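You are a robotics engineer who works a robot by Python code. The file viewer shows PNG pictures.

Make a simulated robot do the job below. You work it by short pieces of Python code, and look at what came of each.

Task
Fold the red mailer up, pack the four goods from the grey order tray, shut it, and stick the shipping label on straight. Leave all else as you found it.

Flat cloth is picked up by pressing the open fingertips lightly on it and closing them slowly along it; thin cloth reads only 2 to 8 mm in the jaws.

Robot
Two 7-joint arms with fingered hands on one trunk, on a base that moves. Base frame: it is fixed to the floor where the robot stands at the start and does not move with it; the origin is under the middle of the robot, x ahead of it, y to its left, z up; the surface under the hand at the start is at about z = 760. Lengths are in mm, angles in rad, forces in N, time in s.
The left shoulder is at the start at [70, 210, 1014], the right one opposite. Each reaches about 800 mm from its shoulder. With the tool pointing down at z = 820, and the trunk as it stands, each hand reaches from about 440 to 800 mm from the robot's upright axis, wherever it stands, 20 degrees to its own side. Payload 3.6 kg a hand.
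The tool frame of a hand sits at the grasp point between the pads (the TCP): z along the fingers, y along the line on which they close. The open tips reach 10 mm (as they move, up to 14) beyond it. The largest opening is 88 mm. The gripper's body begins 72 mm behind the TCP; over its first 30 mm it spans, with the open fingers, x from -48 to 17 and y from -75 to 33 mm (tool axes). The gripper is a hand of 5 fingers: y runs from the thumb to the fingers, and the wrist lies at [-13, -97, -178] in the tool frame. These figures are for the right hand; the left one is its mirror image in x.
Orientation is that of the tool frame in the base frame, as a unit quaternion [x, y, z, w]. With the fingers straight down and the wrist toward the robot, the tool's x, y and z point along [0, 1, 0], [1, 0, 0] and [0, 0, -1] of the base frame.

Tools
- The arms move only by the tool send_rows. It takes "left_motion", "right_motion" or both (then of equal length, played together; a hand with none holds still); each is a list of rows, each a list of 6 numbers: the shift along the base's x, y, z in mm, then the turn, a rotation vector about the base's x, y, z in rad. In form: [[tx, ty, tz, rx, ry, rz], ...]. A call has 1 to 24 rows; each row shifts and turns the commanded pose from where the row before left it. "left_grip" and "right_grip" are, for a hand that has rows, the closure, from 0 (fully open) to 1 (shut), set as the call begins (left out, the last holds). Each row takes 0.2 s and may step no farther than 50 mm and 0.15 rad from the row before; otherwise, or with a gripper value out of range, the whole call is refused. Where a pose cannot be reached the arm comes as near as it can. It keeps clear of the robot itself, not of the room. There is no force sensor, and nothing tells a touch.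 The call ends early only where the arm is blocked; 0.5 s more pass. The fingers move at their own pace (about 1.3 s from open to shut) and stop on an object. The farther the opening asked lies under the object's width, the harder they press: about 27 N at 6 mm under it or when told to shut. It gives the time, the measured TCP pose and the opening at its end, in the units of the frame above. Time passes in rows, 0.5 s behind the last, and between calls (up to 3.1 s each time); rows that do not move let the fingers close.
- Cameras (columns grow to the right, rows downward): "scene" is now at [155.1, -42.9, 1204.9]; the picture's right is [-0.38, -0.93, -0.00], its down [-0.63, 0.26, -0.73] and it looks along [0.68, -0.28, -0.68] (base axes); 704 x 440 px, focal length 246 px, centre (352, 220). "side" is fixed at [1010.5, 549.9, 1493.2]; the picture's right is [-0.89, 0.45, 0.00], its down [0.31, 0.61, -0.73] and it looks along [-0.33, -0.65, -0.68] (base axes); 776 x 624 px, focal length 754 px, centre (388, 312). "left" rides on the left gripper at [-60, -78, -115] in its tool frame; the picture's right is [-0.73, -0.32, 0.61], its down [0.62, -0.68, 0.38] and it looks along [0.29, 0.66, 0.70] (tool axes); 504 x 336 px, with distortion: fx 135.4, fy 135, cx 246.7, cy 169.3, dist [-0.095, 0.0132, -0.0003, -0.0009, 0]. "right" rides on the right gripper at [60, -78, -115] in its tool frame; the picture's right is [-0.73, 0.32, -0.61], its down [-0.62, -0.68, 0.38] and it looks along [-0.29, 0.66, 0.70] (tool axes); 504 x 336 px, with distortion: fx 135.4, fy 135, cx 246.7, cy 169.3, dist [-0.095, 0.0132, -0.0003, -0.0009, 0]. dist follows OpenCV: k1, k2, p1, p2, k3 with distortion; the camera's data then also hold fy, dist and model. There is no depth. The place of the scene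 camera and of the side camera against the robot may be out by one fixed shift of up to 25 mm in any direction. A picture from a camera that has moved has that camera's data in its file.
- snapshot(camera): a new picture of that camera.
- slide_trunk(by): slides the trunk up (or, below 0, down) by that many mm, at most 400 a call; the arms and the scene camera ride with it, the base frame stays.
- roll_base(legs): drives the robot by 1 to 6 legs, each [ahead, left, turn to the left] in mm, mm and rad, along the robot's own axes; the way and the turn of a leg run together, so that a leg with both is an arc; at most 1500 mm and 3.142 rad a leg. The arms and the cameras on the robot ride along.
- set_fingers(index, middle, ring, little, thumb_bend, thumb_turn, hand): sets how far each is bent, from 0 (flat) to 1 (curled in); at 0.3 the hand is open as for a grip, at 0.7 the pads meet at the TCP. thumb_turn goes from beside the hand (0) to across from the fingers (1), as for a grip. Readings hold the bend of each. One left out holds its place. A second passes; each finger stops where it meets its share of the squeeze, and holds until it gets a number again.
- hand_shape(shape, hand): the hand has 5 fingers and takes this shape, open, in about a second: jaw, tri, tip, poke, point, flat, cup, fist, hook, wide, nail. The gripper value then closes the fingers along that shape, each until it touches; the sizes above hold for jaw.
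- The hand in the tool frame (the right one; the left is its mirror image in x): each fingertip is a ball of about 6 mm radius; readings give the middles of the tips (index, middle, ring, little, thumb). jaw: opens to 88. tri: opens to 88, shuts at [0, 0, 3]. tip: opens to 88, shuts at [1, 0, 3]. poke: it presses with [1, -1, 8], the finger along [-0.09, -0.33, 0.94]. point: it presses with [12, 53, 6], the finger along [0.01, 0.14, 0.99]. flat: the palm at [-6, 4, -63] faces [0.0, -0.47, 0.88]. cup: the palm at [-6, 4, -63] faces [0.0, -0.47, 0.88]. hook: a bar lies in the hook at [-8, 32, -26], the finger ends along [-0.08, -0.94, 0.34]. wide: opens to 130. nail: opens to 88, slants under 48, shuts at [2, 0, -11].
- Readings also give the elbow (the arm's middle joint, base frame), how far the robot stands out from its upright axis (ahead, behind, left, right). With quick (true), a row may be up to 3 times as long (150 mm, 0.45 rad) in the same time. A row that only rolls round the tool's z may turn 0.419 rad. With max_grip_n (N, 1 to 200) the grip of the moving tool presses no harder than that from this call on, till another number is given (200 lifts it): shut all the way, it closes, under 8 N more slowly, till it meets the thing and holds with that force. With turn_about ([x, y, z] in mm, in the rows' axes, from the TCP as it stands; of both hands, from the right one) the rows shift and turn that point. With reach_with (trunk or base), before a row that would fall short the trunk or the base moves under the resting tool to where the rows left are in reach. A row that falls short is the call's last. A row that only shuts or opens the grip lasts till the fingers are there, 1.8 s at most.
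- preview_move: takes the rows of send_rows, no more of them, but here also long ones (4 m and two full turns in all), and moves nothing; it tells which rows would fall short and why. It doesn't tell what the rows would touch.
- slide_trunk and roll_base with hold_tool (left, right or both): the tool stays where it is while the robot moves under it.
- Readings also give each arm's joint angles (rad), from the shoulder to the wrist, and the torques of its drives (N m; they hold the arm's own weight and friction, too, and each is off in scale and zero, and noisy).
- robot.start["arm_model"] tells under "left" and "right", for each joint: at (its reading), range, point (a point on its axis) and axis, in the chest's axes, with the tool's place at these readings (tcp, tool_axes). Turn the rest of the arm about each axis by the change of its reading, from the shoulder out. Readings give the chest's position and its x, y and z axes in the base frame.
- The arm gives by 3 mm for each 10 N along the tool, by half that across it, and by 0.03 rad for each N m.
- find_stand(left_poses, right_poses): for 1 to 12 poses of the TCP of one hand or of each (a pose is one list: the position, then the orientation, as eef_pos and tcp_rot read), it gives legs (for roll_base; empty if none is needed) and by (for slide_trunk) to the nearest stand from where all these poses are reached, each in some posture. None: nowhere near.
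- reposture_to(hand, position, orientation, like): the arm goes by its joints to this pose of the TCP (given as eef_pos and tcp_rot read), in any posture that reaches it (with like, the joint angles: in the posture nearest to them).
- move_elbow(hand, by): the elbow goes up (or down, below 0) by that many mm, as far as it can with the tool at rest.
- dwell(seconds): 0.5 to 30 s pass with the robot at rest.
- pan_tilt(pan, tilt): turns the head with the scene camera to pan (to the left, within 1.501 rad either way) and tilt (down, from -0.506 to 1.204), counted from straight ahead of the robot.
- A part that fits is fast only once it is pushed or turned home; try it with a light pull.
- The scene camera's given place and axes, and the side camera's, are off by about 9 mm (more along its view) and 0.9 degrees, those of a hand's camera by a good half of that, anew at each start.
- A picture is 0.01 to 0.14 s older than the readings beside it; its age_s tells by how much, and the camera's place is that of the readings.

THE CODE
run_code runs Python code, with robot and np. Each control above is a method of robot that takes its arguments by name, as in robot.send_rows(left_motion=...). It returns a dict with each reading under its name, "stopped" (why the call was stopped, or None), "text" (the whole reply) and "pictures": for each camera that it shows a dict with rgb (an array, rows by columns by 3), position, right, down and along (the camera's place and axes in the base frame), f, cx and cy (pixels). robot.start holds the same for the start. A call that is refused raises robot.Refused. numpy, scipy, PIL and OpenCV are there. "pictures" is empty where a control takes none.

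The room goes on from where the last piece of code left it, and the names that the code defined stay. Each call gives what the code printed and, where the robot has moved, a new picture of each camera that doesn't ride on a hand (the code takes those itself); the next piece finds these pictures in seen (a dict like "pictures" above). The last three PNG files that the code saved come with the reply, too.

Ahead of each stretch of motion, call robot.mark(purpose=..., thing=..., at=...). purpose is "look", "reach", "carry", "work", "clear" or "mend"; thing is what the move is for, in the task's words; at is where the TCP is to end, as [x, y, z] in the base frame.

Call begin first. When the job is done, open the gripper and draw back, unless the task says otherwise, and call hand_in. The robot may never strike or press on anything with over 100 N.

Request:
begin()

```text
The code runs in /workdir/runs/start0.
clock: 0.0
left_eef_pos: [568.1, 29.9, 1058.2]
left_tcp_rot: [0.707, 0.707, 0.0, -0.001]
left_opening: 87.6
left_shape: jaw
left_bend: [0.3, 0.3, 0.3, 0.3, 0.3, 0.97]
left_fingertips: [[-5.2, 49.5, 1.4], [9.1, 50.0, 2.9], [23.5, 49.8, 0.1], [36.7, 48.0, -16.2], [0.1, -49.6, 1.6]]
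left_joint angles: [2.182, 0.347, -1.716, 1.45, 1.555, -1.412, 1.107]
left_joint torques: [14.11, 0.12, 6.15, -2.29, -0.35, 0.13, -0.04]
left_elbow: [317.8, 287.9, 1183.2]
right_eef_pos: [393.3, -351.2, 948.8]
right_tcp_rot: [0.706, 0.708, -0.001, -0.001]
right_opening: 87.6
right_shape: jaw
right_bend: [0.3, 0.3, 0.3, 0.3, 0.3, 0.97]
right_fingertips: [[5.8, 48.6, 1.4], [-9.0, 49.5, 2.7], [-22.9, 50.0, -0.4], [-36.0, 48.2, -15.0], [-0.1, -49.8, 0.9]]
right_joint angles: [0.407, 2.21, -0.3, 2.313, 1.744, -0.756, 0.646]
right_joint torques: [3.47, 8.82, 3.86, -3.17, -0.21, 0.54, 0.09]
right_elbow: [27.7, -461.6, 1187.6]
trunk travel left (down, up): [-550.0, 390.0]
robot x, y, heading: [2.0, -1.3, 0.004]
stands out: [632.0, 267.0, 355.0, 540.0]
chest position: [2.2, -1.4, 1015.0]
chest axes: [[1.0, 0.0, -0.0021], [0.0, 1.0, 0.0011], [0.0021, -0.0011, 1.0]]
head pan, tilt: [-0.386, 0.749]
at 0 s; pictures: scene, side
```

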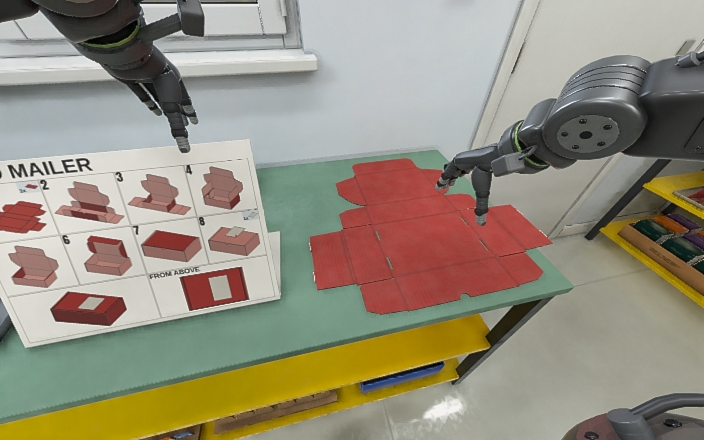

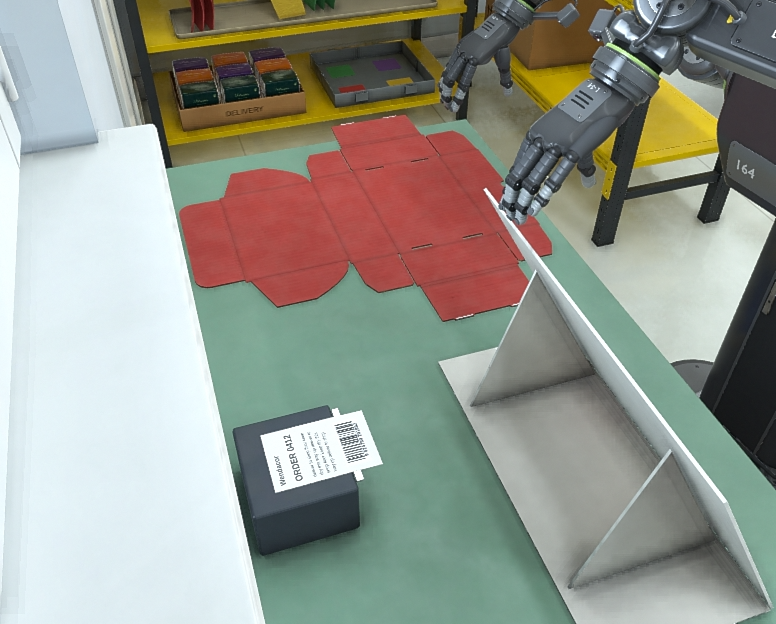

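```python
from PIL import Image
import cv2, json
print(robot.start.keys())
print(robot.start['pictures'].keys())
for k,v in robot.start['pictures'].items():
    print(k,{a:b for a,b in v.items() if a!='rgb'})
print(json.dumps(robot.start['arm_model']))
def save(rgb,name,box=None,s=3):
    im=Image.fromarray(np.asarray(rgb).astype(np.uint8))
    if box: im=im.crop(box)
    im=im.resize((int(im.width*s),int(im.height*s)),Image.LANCZOS)
    im.save(name)
P0=robot.start['pictures']
save(P0['scene']['rgb'],'a.png',(0,130,300,360),4)
save(P0['scene']['rgb'],'b.png',(290,130,590,340),4)
save(P0['side']['rgb'],'c.png',(140,0,600,340),3)
print([m for m in dir(robot) if not m.startswith('_')])
```

```text
dict_keys(['stopped', 'text', 'clock', 'left_eef_pos', 'left_tcp_rot', 'left_opening', 'left_shape', 'left_bend', 'left_fingertips', 'left_joint angles', 'left_joint torques', 'left_elbow', 'right_eef_pos', 'right_tcp_rot', 'right_opening', 'right_shape', 'right_bend', 'right_fingertips', 'right_joint angles', 'right_joint torques', 'right_elbow', 'trunk travel left (down, up)', 'robot x, y, heading', 'stands out', 'chest position', 'chest axes', 'head pan, tilt', 'pictures', 'arm_model'])
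dict_keys(['scene', 'right', 'left', 'side'])
scene {'position': array([ 155.1,  -42.9, 1204.9]), 'right': array([-3.763e-01, -9.265e-01, -2.000e-04]), 'down': array([-0.6321,  0.2569, -0.7311]), 'along': array([ 0.6774, -0.275 , -0.6823]), 'f': 246.0, 'cx': 352.0, 'cy': 220.0, 'age_s': 0.107}
right {'position': array([ 316.1, -290.5, 1065.2]), 'right': array([ 0.3239, -0.7268,  0.6057]), 'down': array([-0.6807, -0.6237, -0.3844]), 'along': array([ 0.657 , -0.2879, -0.6967]), 'f': 135.4, 'cx': 246.7, 'cy': 169.3, 'fy': 135.0, 'dist': array([-0.095 ,  0.0132, -0.0003, -0.0009,  0.    ]), 'model': 'radial', 'age_s': 0.112}
left {'position': array([ 490. ,  -29.8, 1174. ]), 'right': array([-0.3232, -0.7258, -0.6073]), 'down': array([-0.6821,  0.6234, -0.382 ]), 'along': array([ 0.6559,  0.2908, -0.6965]), 'f': 135.4, 'cx': 246.7, 'cy': 169.3, 'fy': 135.0, 'dist': array([-0.095 ,  0.0132, -0.0003, -0.0009,  0.    ]), 'model': 'radial', 'age_s': 0.095}
side {'position': array([1010.5,  549.9, 1493.2]), 'right': array([-0.8927,  0.4506,  0.    ]), 'down': array([ 0.3062,  0.6067, -0.7336]), 'along': array([-0.3305, -0.6549, -0.6796]), 'f': 754.3, 'cx': 388.0, 'cy': 312.0, 'age_s': 0.097}
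{"left": {"at": [2.18166, 0.34784, -1.71548, 1.45072, 1.55596, -1.41127, 1.10689], "range": [[-1.15192, 2.96706], [-0.40143, 2.56563], [-2.56563, 2.56563], [0.03491, 2.51327], [-2.86234, 2.86234], [-1.41372, 1.41372], [-3.00197, 3.00197]], "point": [[67.9, 143.5, 0.1], [67.9, 211.4, 0.1], [138.6, 242.8, 49.8], [314.2, 289.1, 168.1], [376.9, 219.9, 196.6], [465.7, 45.2, 224.6], [499.0, 45.1, 180.8]], "axis": [[0.0, -1.0, 0.0011], [-0.5753, 0.0009, 0.818], [-0.769, -0.3415, -0.5404], [0.5291, 0.1347, -0.8378], [-0.4484, 0.8826, -0.1413], [-0.7125, -0.4483, -0.5398], [-0.6041, 0.0007, 0.7969]], "slides": [false, false, false, false, false, false, false], "tcp": [563.1, 32.4, 47.1], "tool_axes": [[-0.0004, 1.0, -0.0012], [1.0, 0.0004, 0.0029], [0.0029, -0.0012, -1.0]]}, "right": {"at": [0.40753, 2.20871, -0.29967, 2.31308, 1.74393, -0.75573, 0.6456], "range": [[-1.15192, 2.96706], [-0.40143, 2.56563], [-2.56563, 2.56563], [0.03491, 2.51327], [-2.86234, 2.86234], [-1.41372, 1.41372], [-3.00197, 3.00197]], "point": [[67.9, -141.2, 0.4], [67.9, -209.2, 0.5], [46.0, -283.1, 50.9], [23.3, -460.5, 173.1], [119.0, -442.7, 164.8], [292.4, -360.9, 115.4], [325.6, -360.9, 71.6]], "axis": [[0.0, -1.0, 0.0011], [-0.9173, -0.0004, -0.3983], [-0.2372, -0.8027, 0.5472], [-0.0349, 0.5699, 0.821], [0.8758, 0.4132, -0.2496], [0.4802, -0.7978, 0.3645], [0.6041, -0.0005, -0.7969]], "slides": [false, false, false, false, false, false, false], "tcp": [389.8, -348.4, -62.2], "tool_axes": [[-0.001, 1.0, -0.0013], [1.0, 0.001, 0.0029], [0.0029, -0.0013, -1.0]]}}
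['Refused', 'start']
at 0 s; pictures: a.png, b.png, c.png
```

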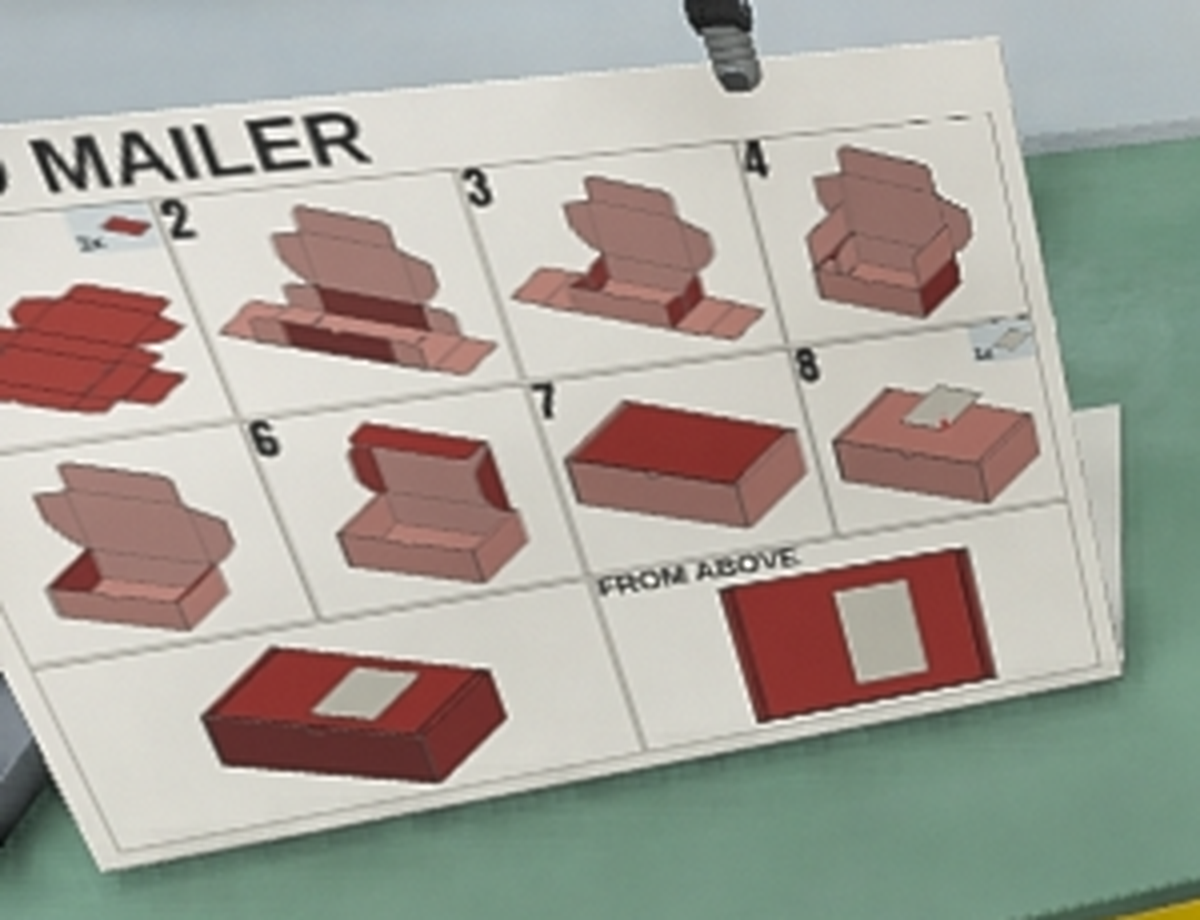

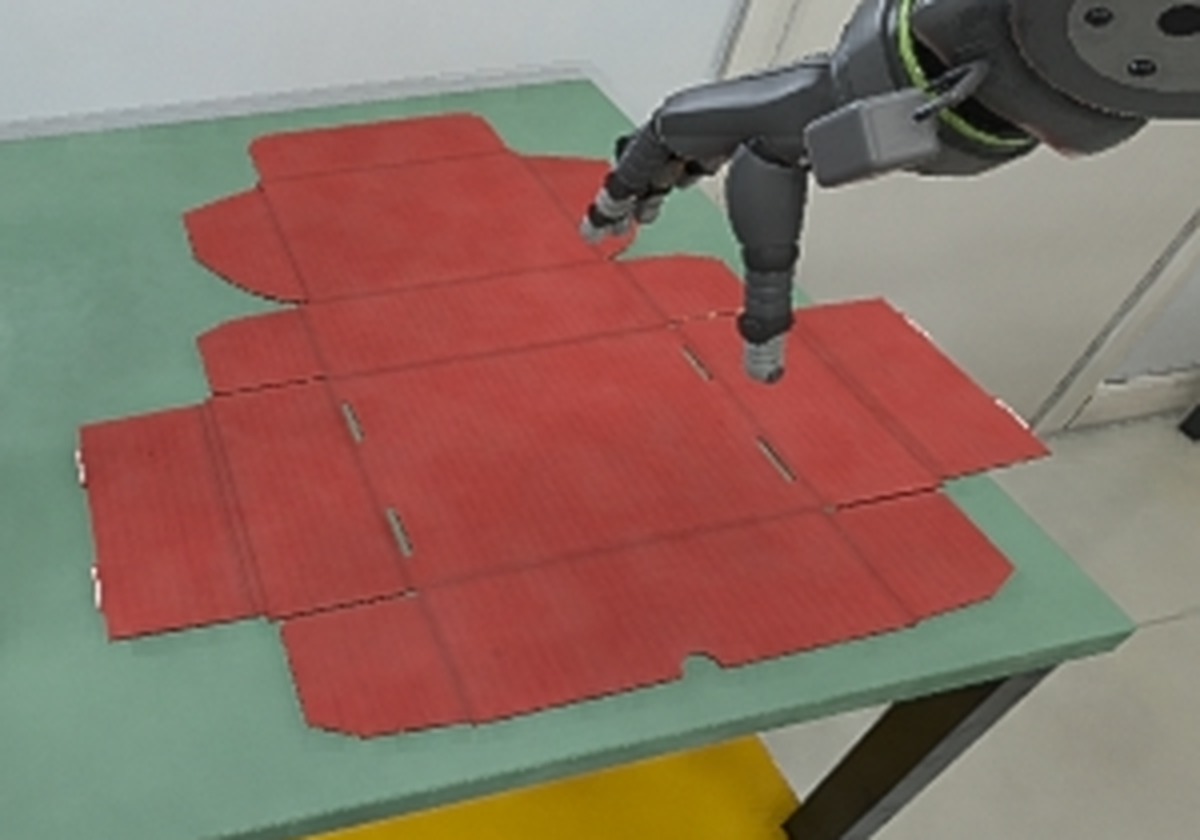

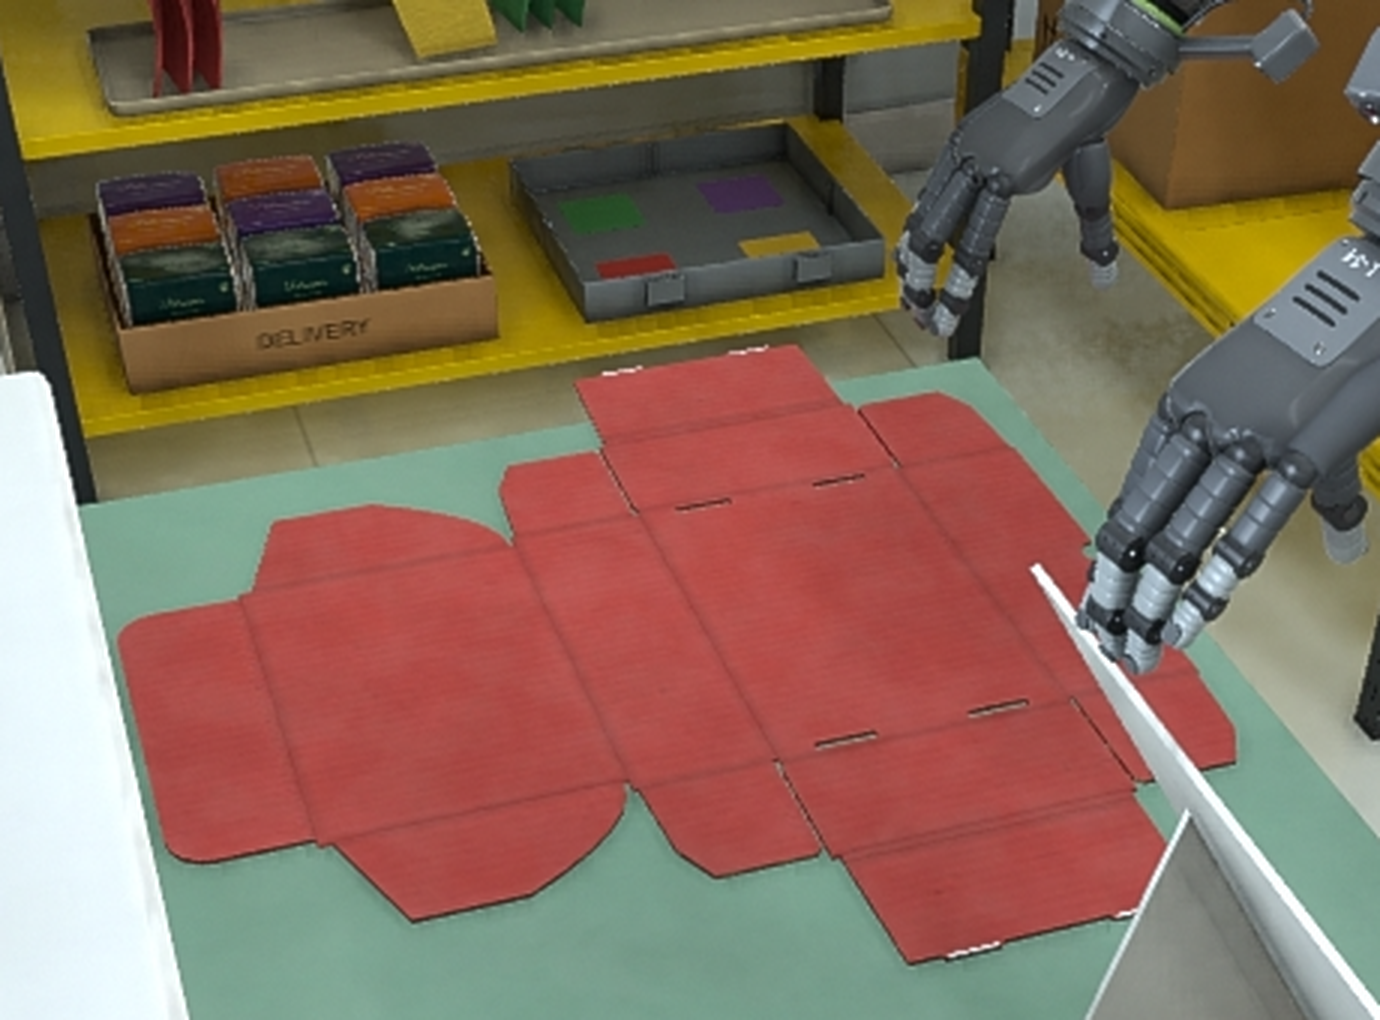

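```python
save(P0['left']['rgb'],'a.png',None,2.5)
save(P0['right']['rgb'],'b.png',None,2.5)
save(P0['side']['rgb'],'c.png',(200,370,450,600),4)
```

```text
at 0 s; pictures: a.png, b.png, c.png
```

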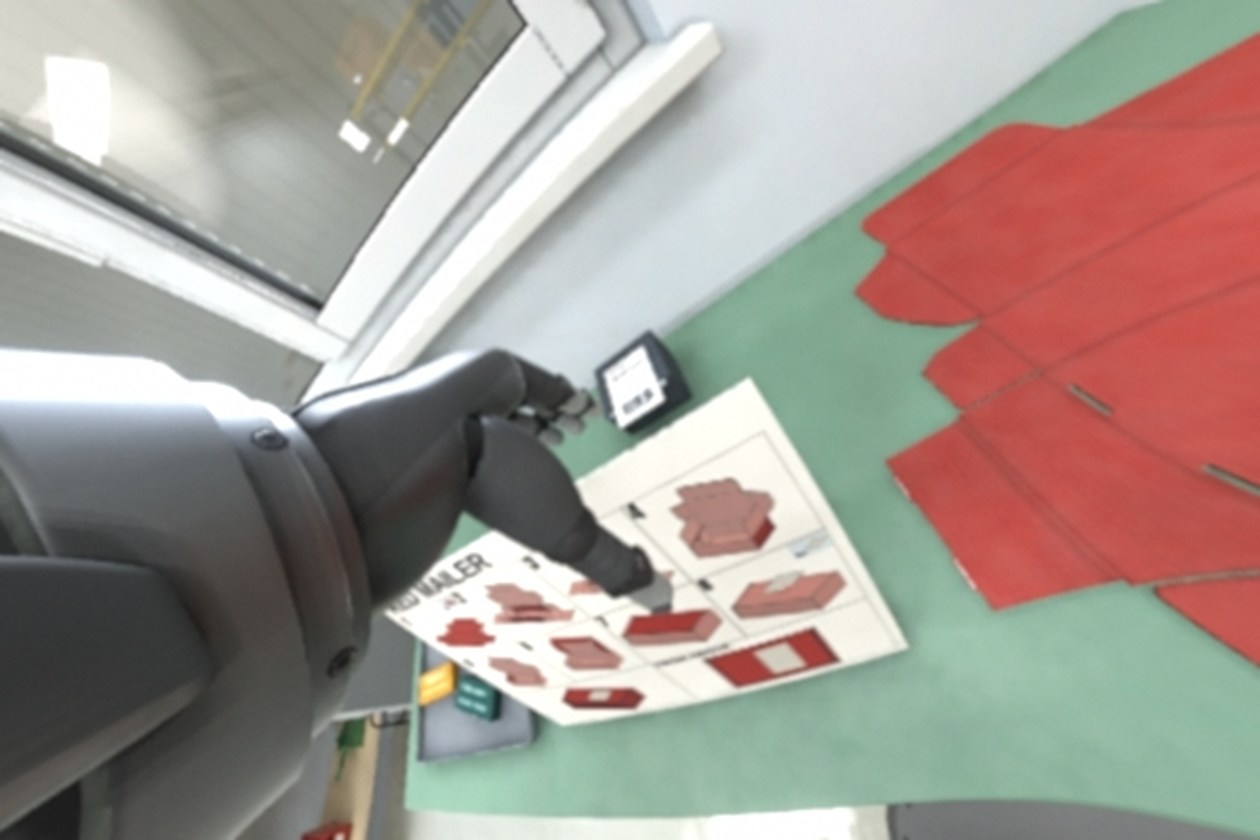

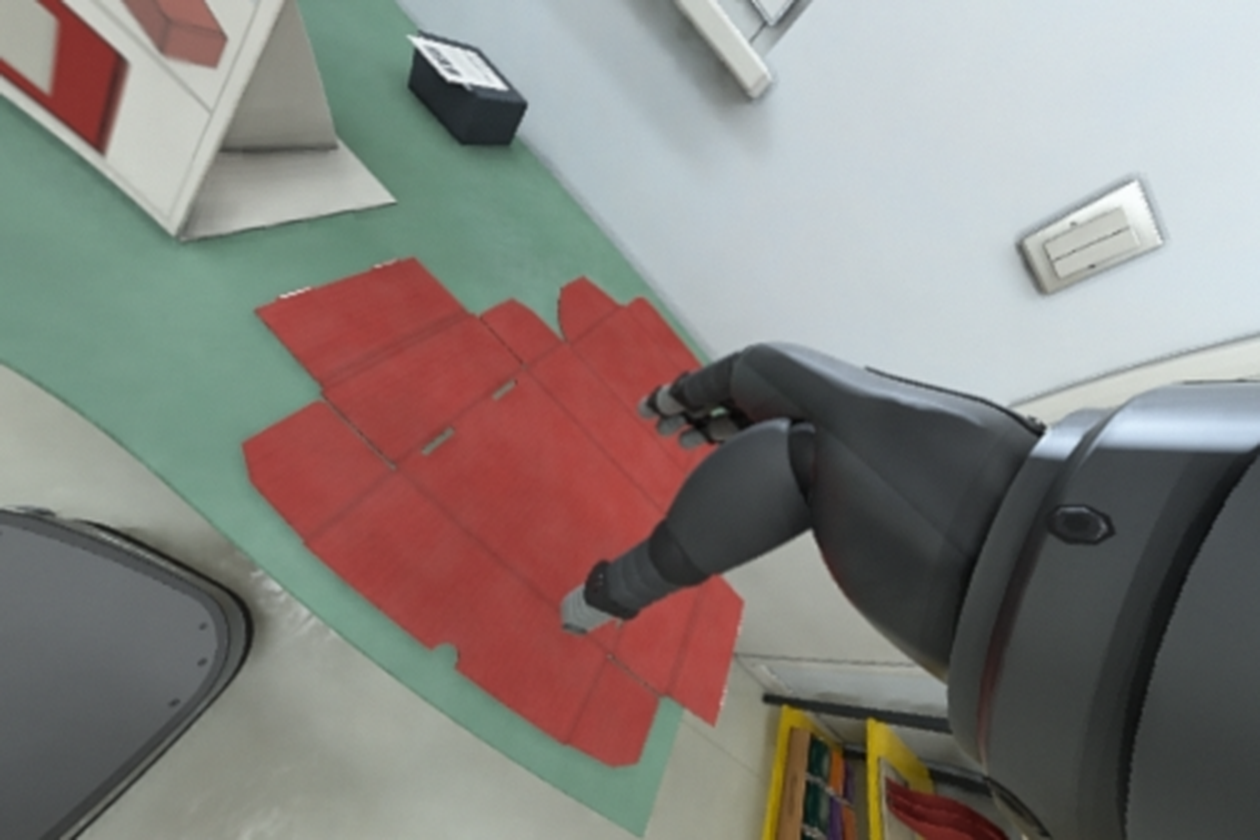

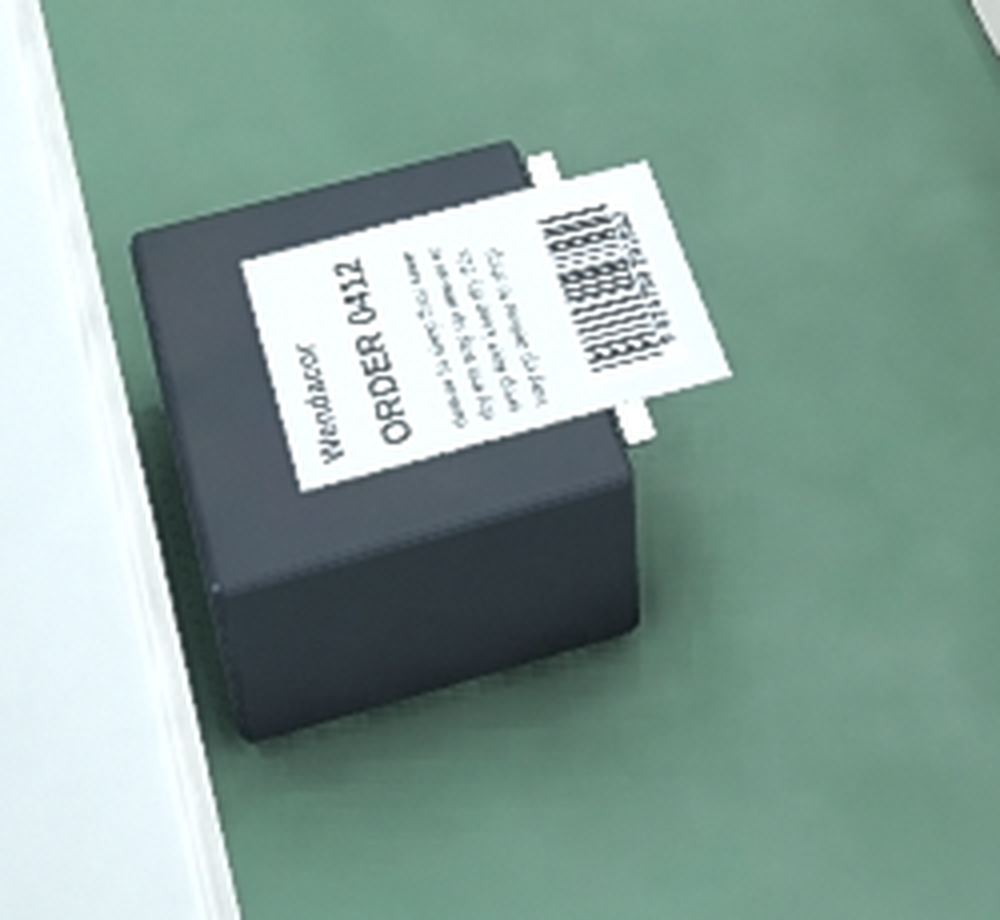

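```python
from scipy.spatial.transform import Rotation as Rot
from PIL import ImageDraw
def camR(c):
    R=np.array([c['right'],c['down'],c['along']],float)
    u,s,vt=np.linalg.svd(R); return u@vt
def proj(c,P):
    P=np.atleast_2d(np.asarray(P,float))
    q=(P-np.asarray(c['position']))@camR(c).T
    x=q[:,0]/q[:,2]; y=q[:,1]/q[:,2]
    if 'dist' in c and c['dist'] is not None:
        k1,k2,p1,p2,k3=c['dist']; r2=x*x+y*y
        f=1+k1*r2+k2*r2**2+k3*r2**3
        x,y=x*f+2*p1*x*y+p2*(r2+2*x*x), y*f+p1*(r2+2*y*y)+2*p2*x*y
    uv=np.c_[c['f']*x+c['cx'], c.get('fy',c['f'])*y+c['cy']]
    uv[q[:,2]<=1]=-1e4
    return uv
def ray(c,u,v):
    xd=(u-c['cx'])/c['f']; yd=(v-c['cy'])/c.get('fy',c['f'])
    x,y=xd,yd
    if 'dist' in c and c['dist'] is not None:
        k1,k2,p1,p2,k3=c['dist']
        for i in range(100):
            r2=x*x+y*y; f=1+k1*r2+k2*r2**2+k3*r2**3
            x,y=(xd-(2*p1*x*y+p2*(r2+2*x*x)))/f,(yd-(p1*(r2+2*y*y)+2*p2*x*y))/f
    d=camR(c).T@np.array([x,y,1.]); return d/np.linalg.norm(d)
def onz(c,u,v,z):
    d=ray(c,u,v); p=np.asarray(c['position']); return p+d*(z-p[2])/d[2]
def tri(obs):
    A=np.zeros((3,3));b=np.zeros(3)
    for c,u,v in obs:
        d=ray(c,u,v);M=np.eye(3)-np.outer(d,d);A+=M;b+=M@np.asarray(c['position'])
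    X=np.linalg.solve(A,b)
    return X,[float(np.linalg.norm(np.cross(X-np.asarray(c['position']),ray(c,u,v)))) for c,u,v in obs]
def rect(c,z,xr,yr,s=1.5,grid=50,name=None):
    # picture up = +x, right = -y
    xs=np.arange(xr[1],xr[0],-1/s); ys=np.arange(yr[1],yr[0],-1/s)
    Y,X=np.meshgrid(ys,xs)
    uv=proj(c,np.c_[X.ravel(),Y.ravel(),np.full(X.size,z)]).astype(np.float32)
    im=cv2.remap(np.asarray(c['rgb']),uv[:,0].reshape(X.shape)-0.5,uv[:,1].reshape(X.shape)-0.5,cv2.INTER_CUBIC)
    im=Image.fromarray(im); d=ImageDraw.Draw(im,'RGBA')
    if grid:
        for x in range(int(np.ceil(xr[0]/grid))*grid,xr[1],grid):
            r=(xr[1]-x)*s; d.line([(0,r),(im.width,r)],fill=(255,255,255,70)); d.text((2,r),str(x),fill=(255,255,0,255))
        for y in range(int(np.ceil(yr[0]/grid))*grid,yr[1],grid):
            r=(yr[1]-y)*s; d.line([(r,0),(r,im.height)],fill=(255,255,255,70)); d.text((r+2,2),str(y),fill=(255,255,0,255))
    if name: im.save(name)
    return im
rect(P0['scene'],760,(300,1050),(-700,150),name='a.png')
rect(P0['side'],760,(300,1050),(-700,150),name='b.png')
rect(P0['right'],760,(300,1050),(-700,150),name='c.png')
```

```text
at 0 s; pictures: a.png, b.png, c.png
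```

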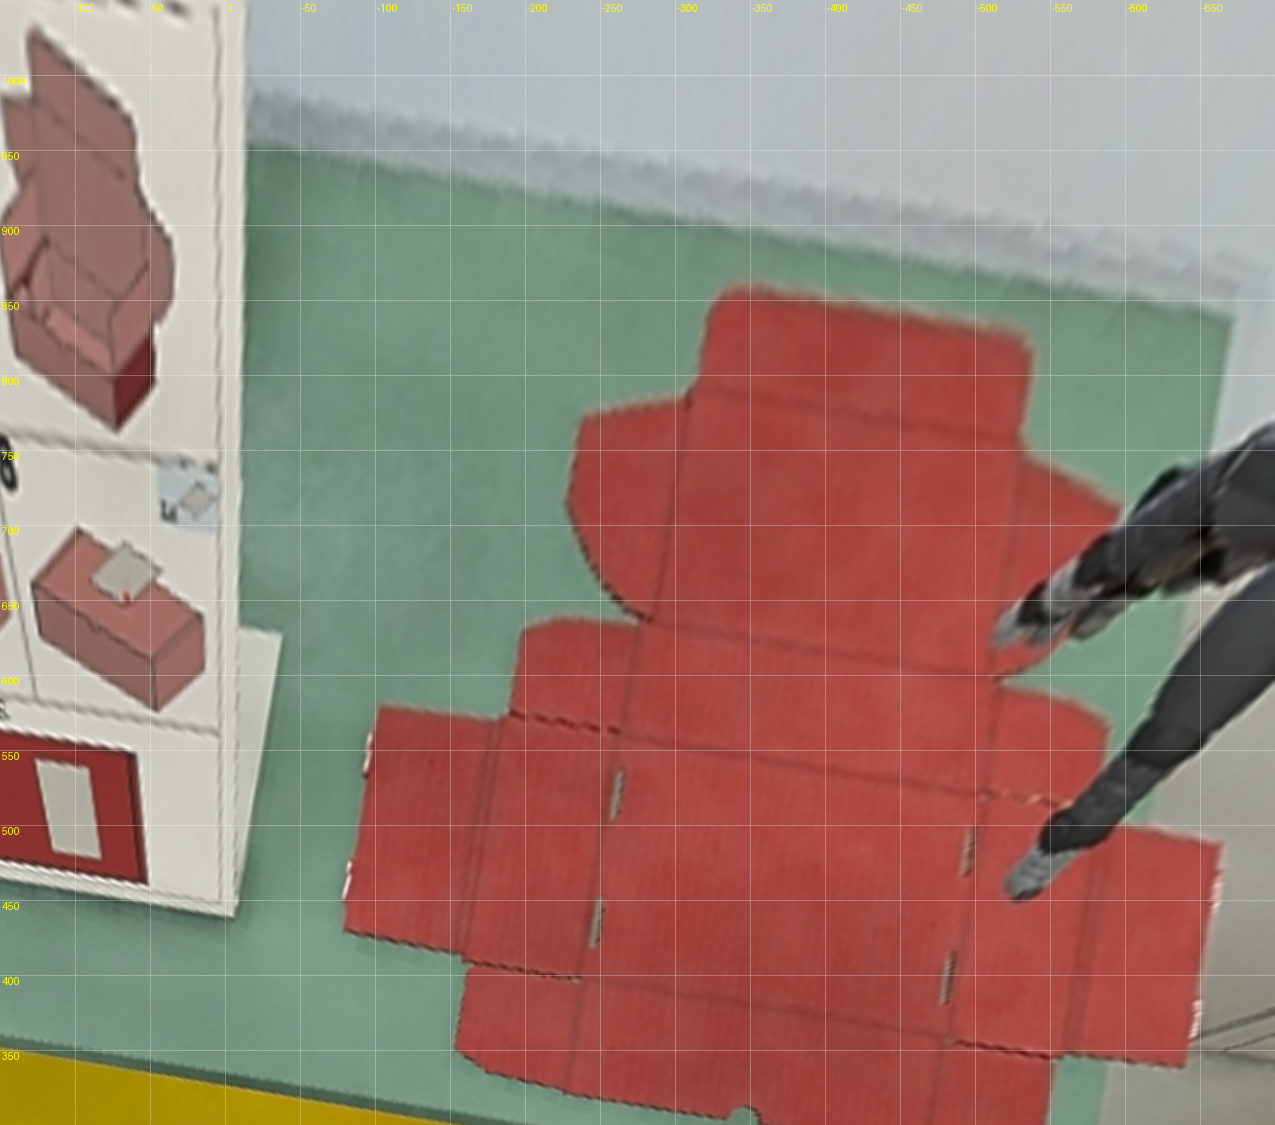

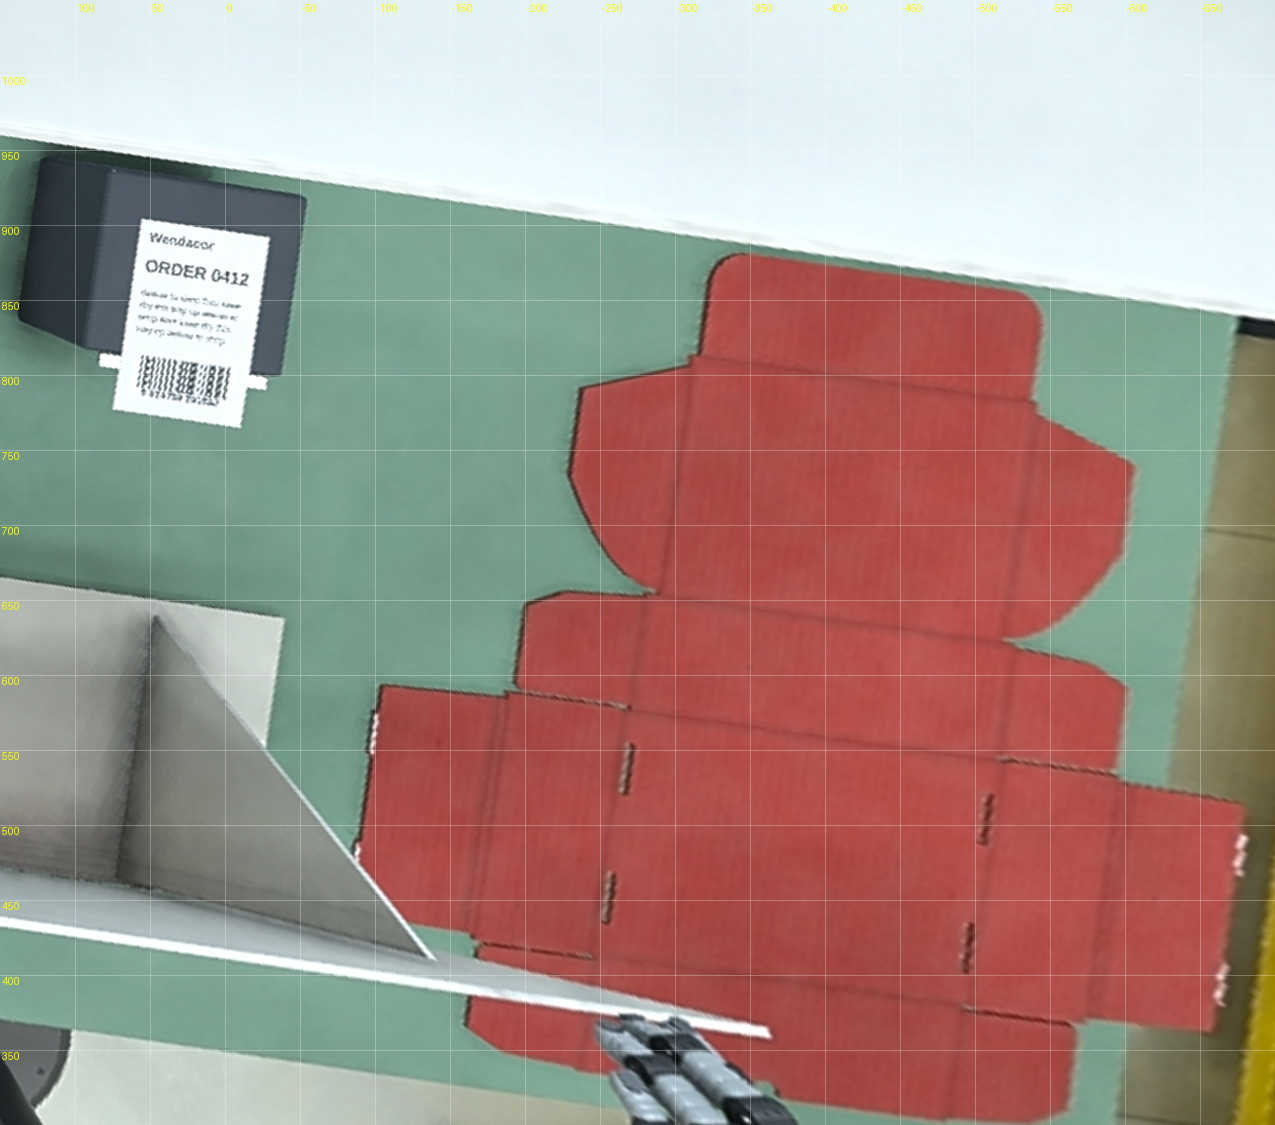

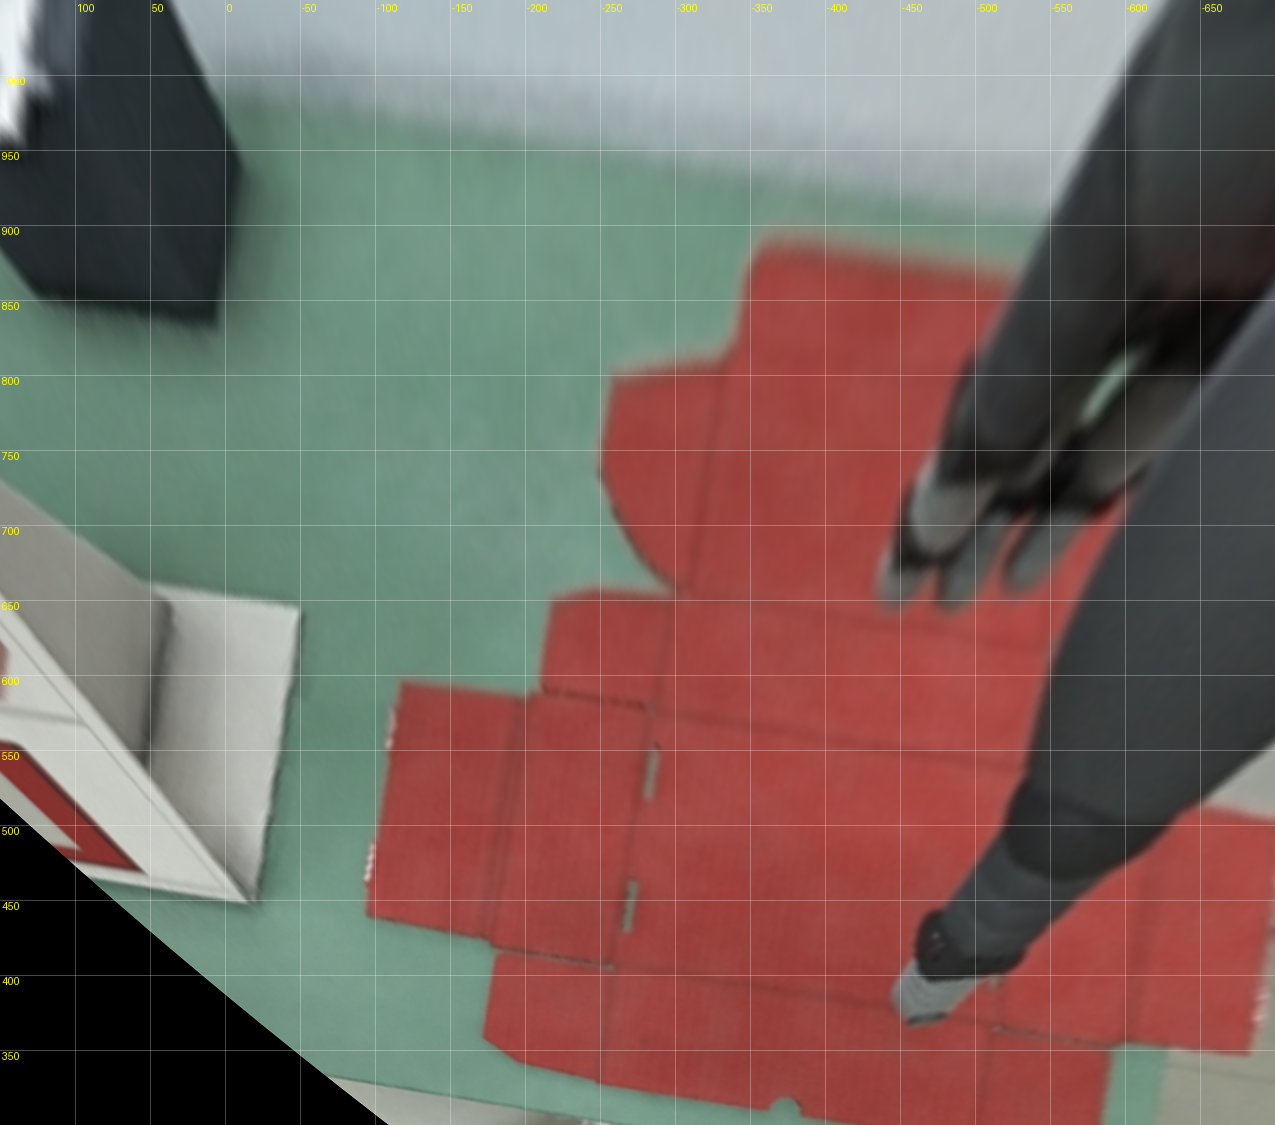

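```python
def pose(r,h):
    return np.array(r[h+'_eef_pos'],float), Rot.from_quat(r[h+'_tcp_rot']).as_matrix()
def tips(r,h):
    p,R=pose(r,h); return p+np.array(r[h+'_fingertips'])@R.T
def view(c,box=None,s=3,pts=None,lines=None,name=None,grid=0,rad=None,gamma=None):
    rgb=np.asarray(c['rgb'])
    if gamma: rgb=(255*(rgb/255.)**gamma).astype(np.uint8)
    im=Image.fromarray(rgb)
    if box is None: box=(0,0,im.width,im.height)
    im=im.crop(box); im=im.resize((int(im.width*s),int(im.height*s)),Image.BICUBIC)
    d=ImageDraw.Draw(im,'RGBA')
    T=lambda uv:(np.atleast_2d(uv)-np.array(box[:2]))*s
    if grid:
        for u in range(int(np.ceil(box[0]/grid))*grid,box[2],grid):
            x=(u-box[0])*s; d.line([(x,0),(x,im.height)],fill=(255,255,255,50)); d.text((x+2,2),str(u),fill=(255,255,0,255))
        for v in range(int(np.ceil(box[1]/grid))*grid,box[3],grid):
            y=(v-box[1])*s; d.line([(0,y),(im.width,y)],fill=(255,255,255,50)); d.text((2,y+2),str(v),fill=(255,255,0,255))
    if pts is not None:
        for P in np.atleast_2d(pts):
            x,y=T(proj(c,P))[0]
            r=3 if rad is None else rad*c['f']/max(1,(P-c['position'])@camR(c)[2])*s
            d.ellipse([x-r,y-r,x+r,y+r],outline=(0,255,255,255))
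    if lines is not None:
        for L in lines:
            L=np.asarray(L,float)
            Q=np.vstack([np.linspace(L[i],L[i+1],8) for i in range(len(L)-1)])
            uv=proj(c,Q)
            if (np.abs(uv)>3000).any(): continue
            d.line([tuple(p) for p in T(uv)],fill=(0,255,255,170),width=1)
    if name: im.save(name)
    return im
def cat(ims,name,cols=None):
    cols=cols or len(ims); rows=[ims[i:i+cols] for i in range(0,len(ims),cols)]
    W=max(sum(i.width for i in r) for r in rows); H=sum(max(i.height for i in r) for r in rows)
    o=Image.new('RGB',(W,H)); y=0
    for r in rows:
        x=0
        for i in r: o.paste(i,(x,y)); x+=i.width
        y+=max(i.height for i in r)
    o.save(name)
S0=robot.start
TP=np.vstack([tips(S0,'left'),tips(S0,'right')])
cat([view(P0['scene'],(420,140,520,240),6,TP,rad=6,grid=10,gamma=.7),view(P0['scene'],(115,65,215,165),6,TP,rad=6,grid=10,gamma=.7),
     view(P0['side'],(425,20,525,120),6,TP,rad=6,grid=10,gamma=.7),view(P0['side'],(490,130,610,230),6,TP,rad=6,grid=10,gamma=.7)],'a.png',2)
cat([view(P0['right'],(210,135,330,265),6,TP,rad=6,grid=10,gamma=.7),view(P0['left'],(170,135,290,265),6,TP,rad=6,grid=10,gamma=.7)],'b.png')
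rect(P0['left'],760,(300,1050),(-700,150),name='c.png')
```

```text
at 0 s; pictures: a.png, b.png, c.png
```

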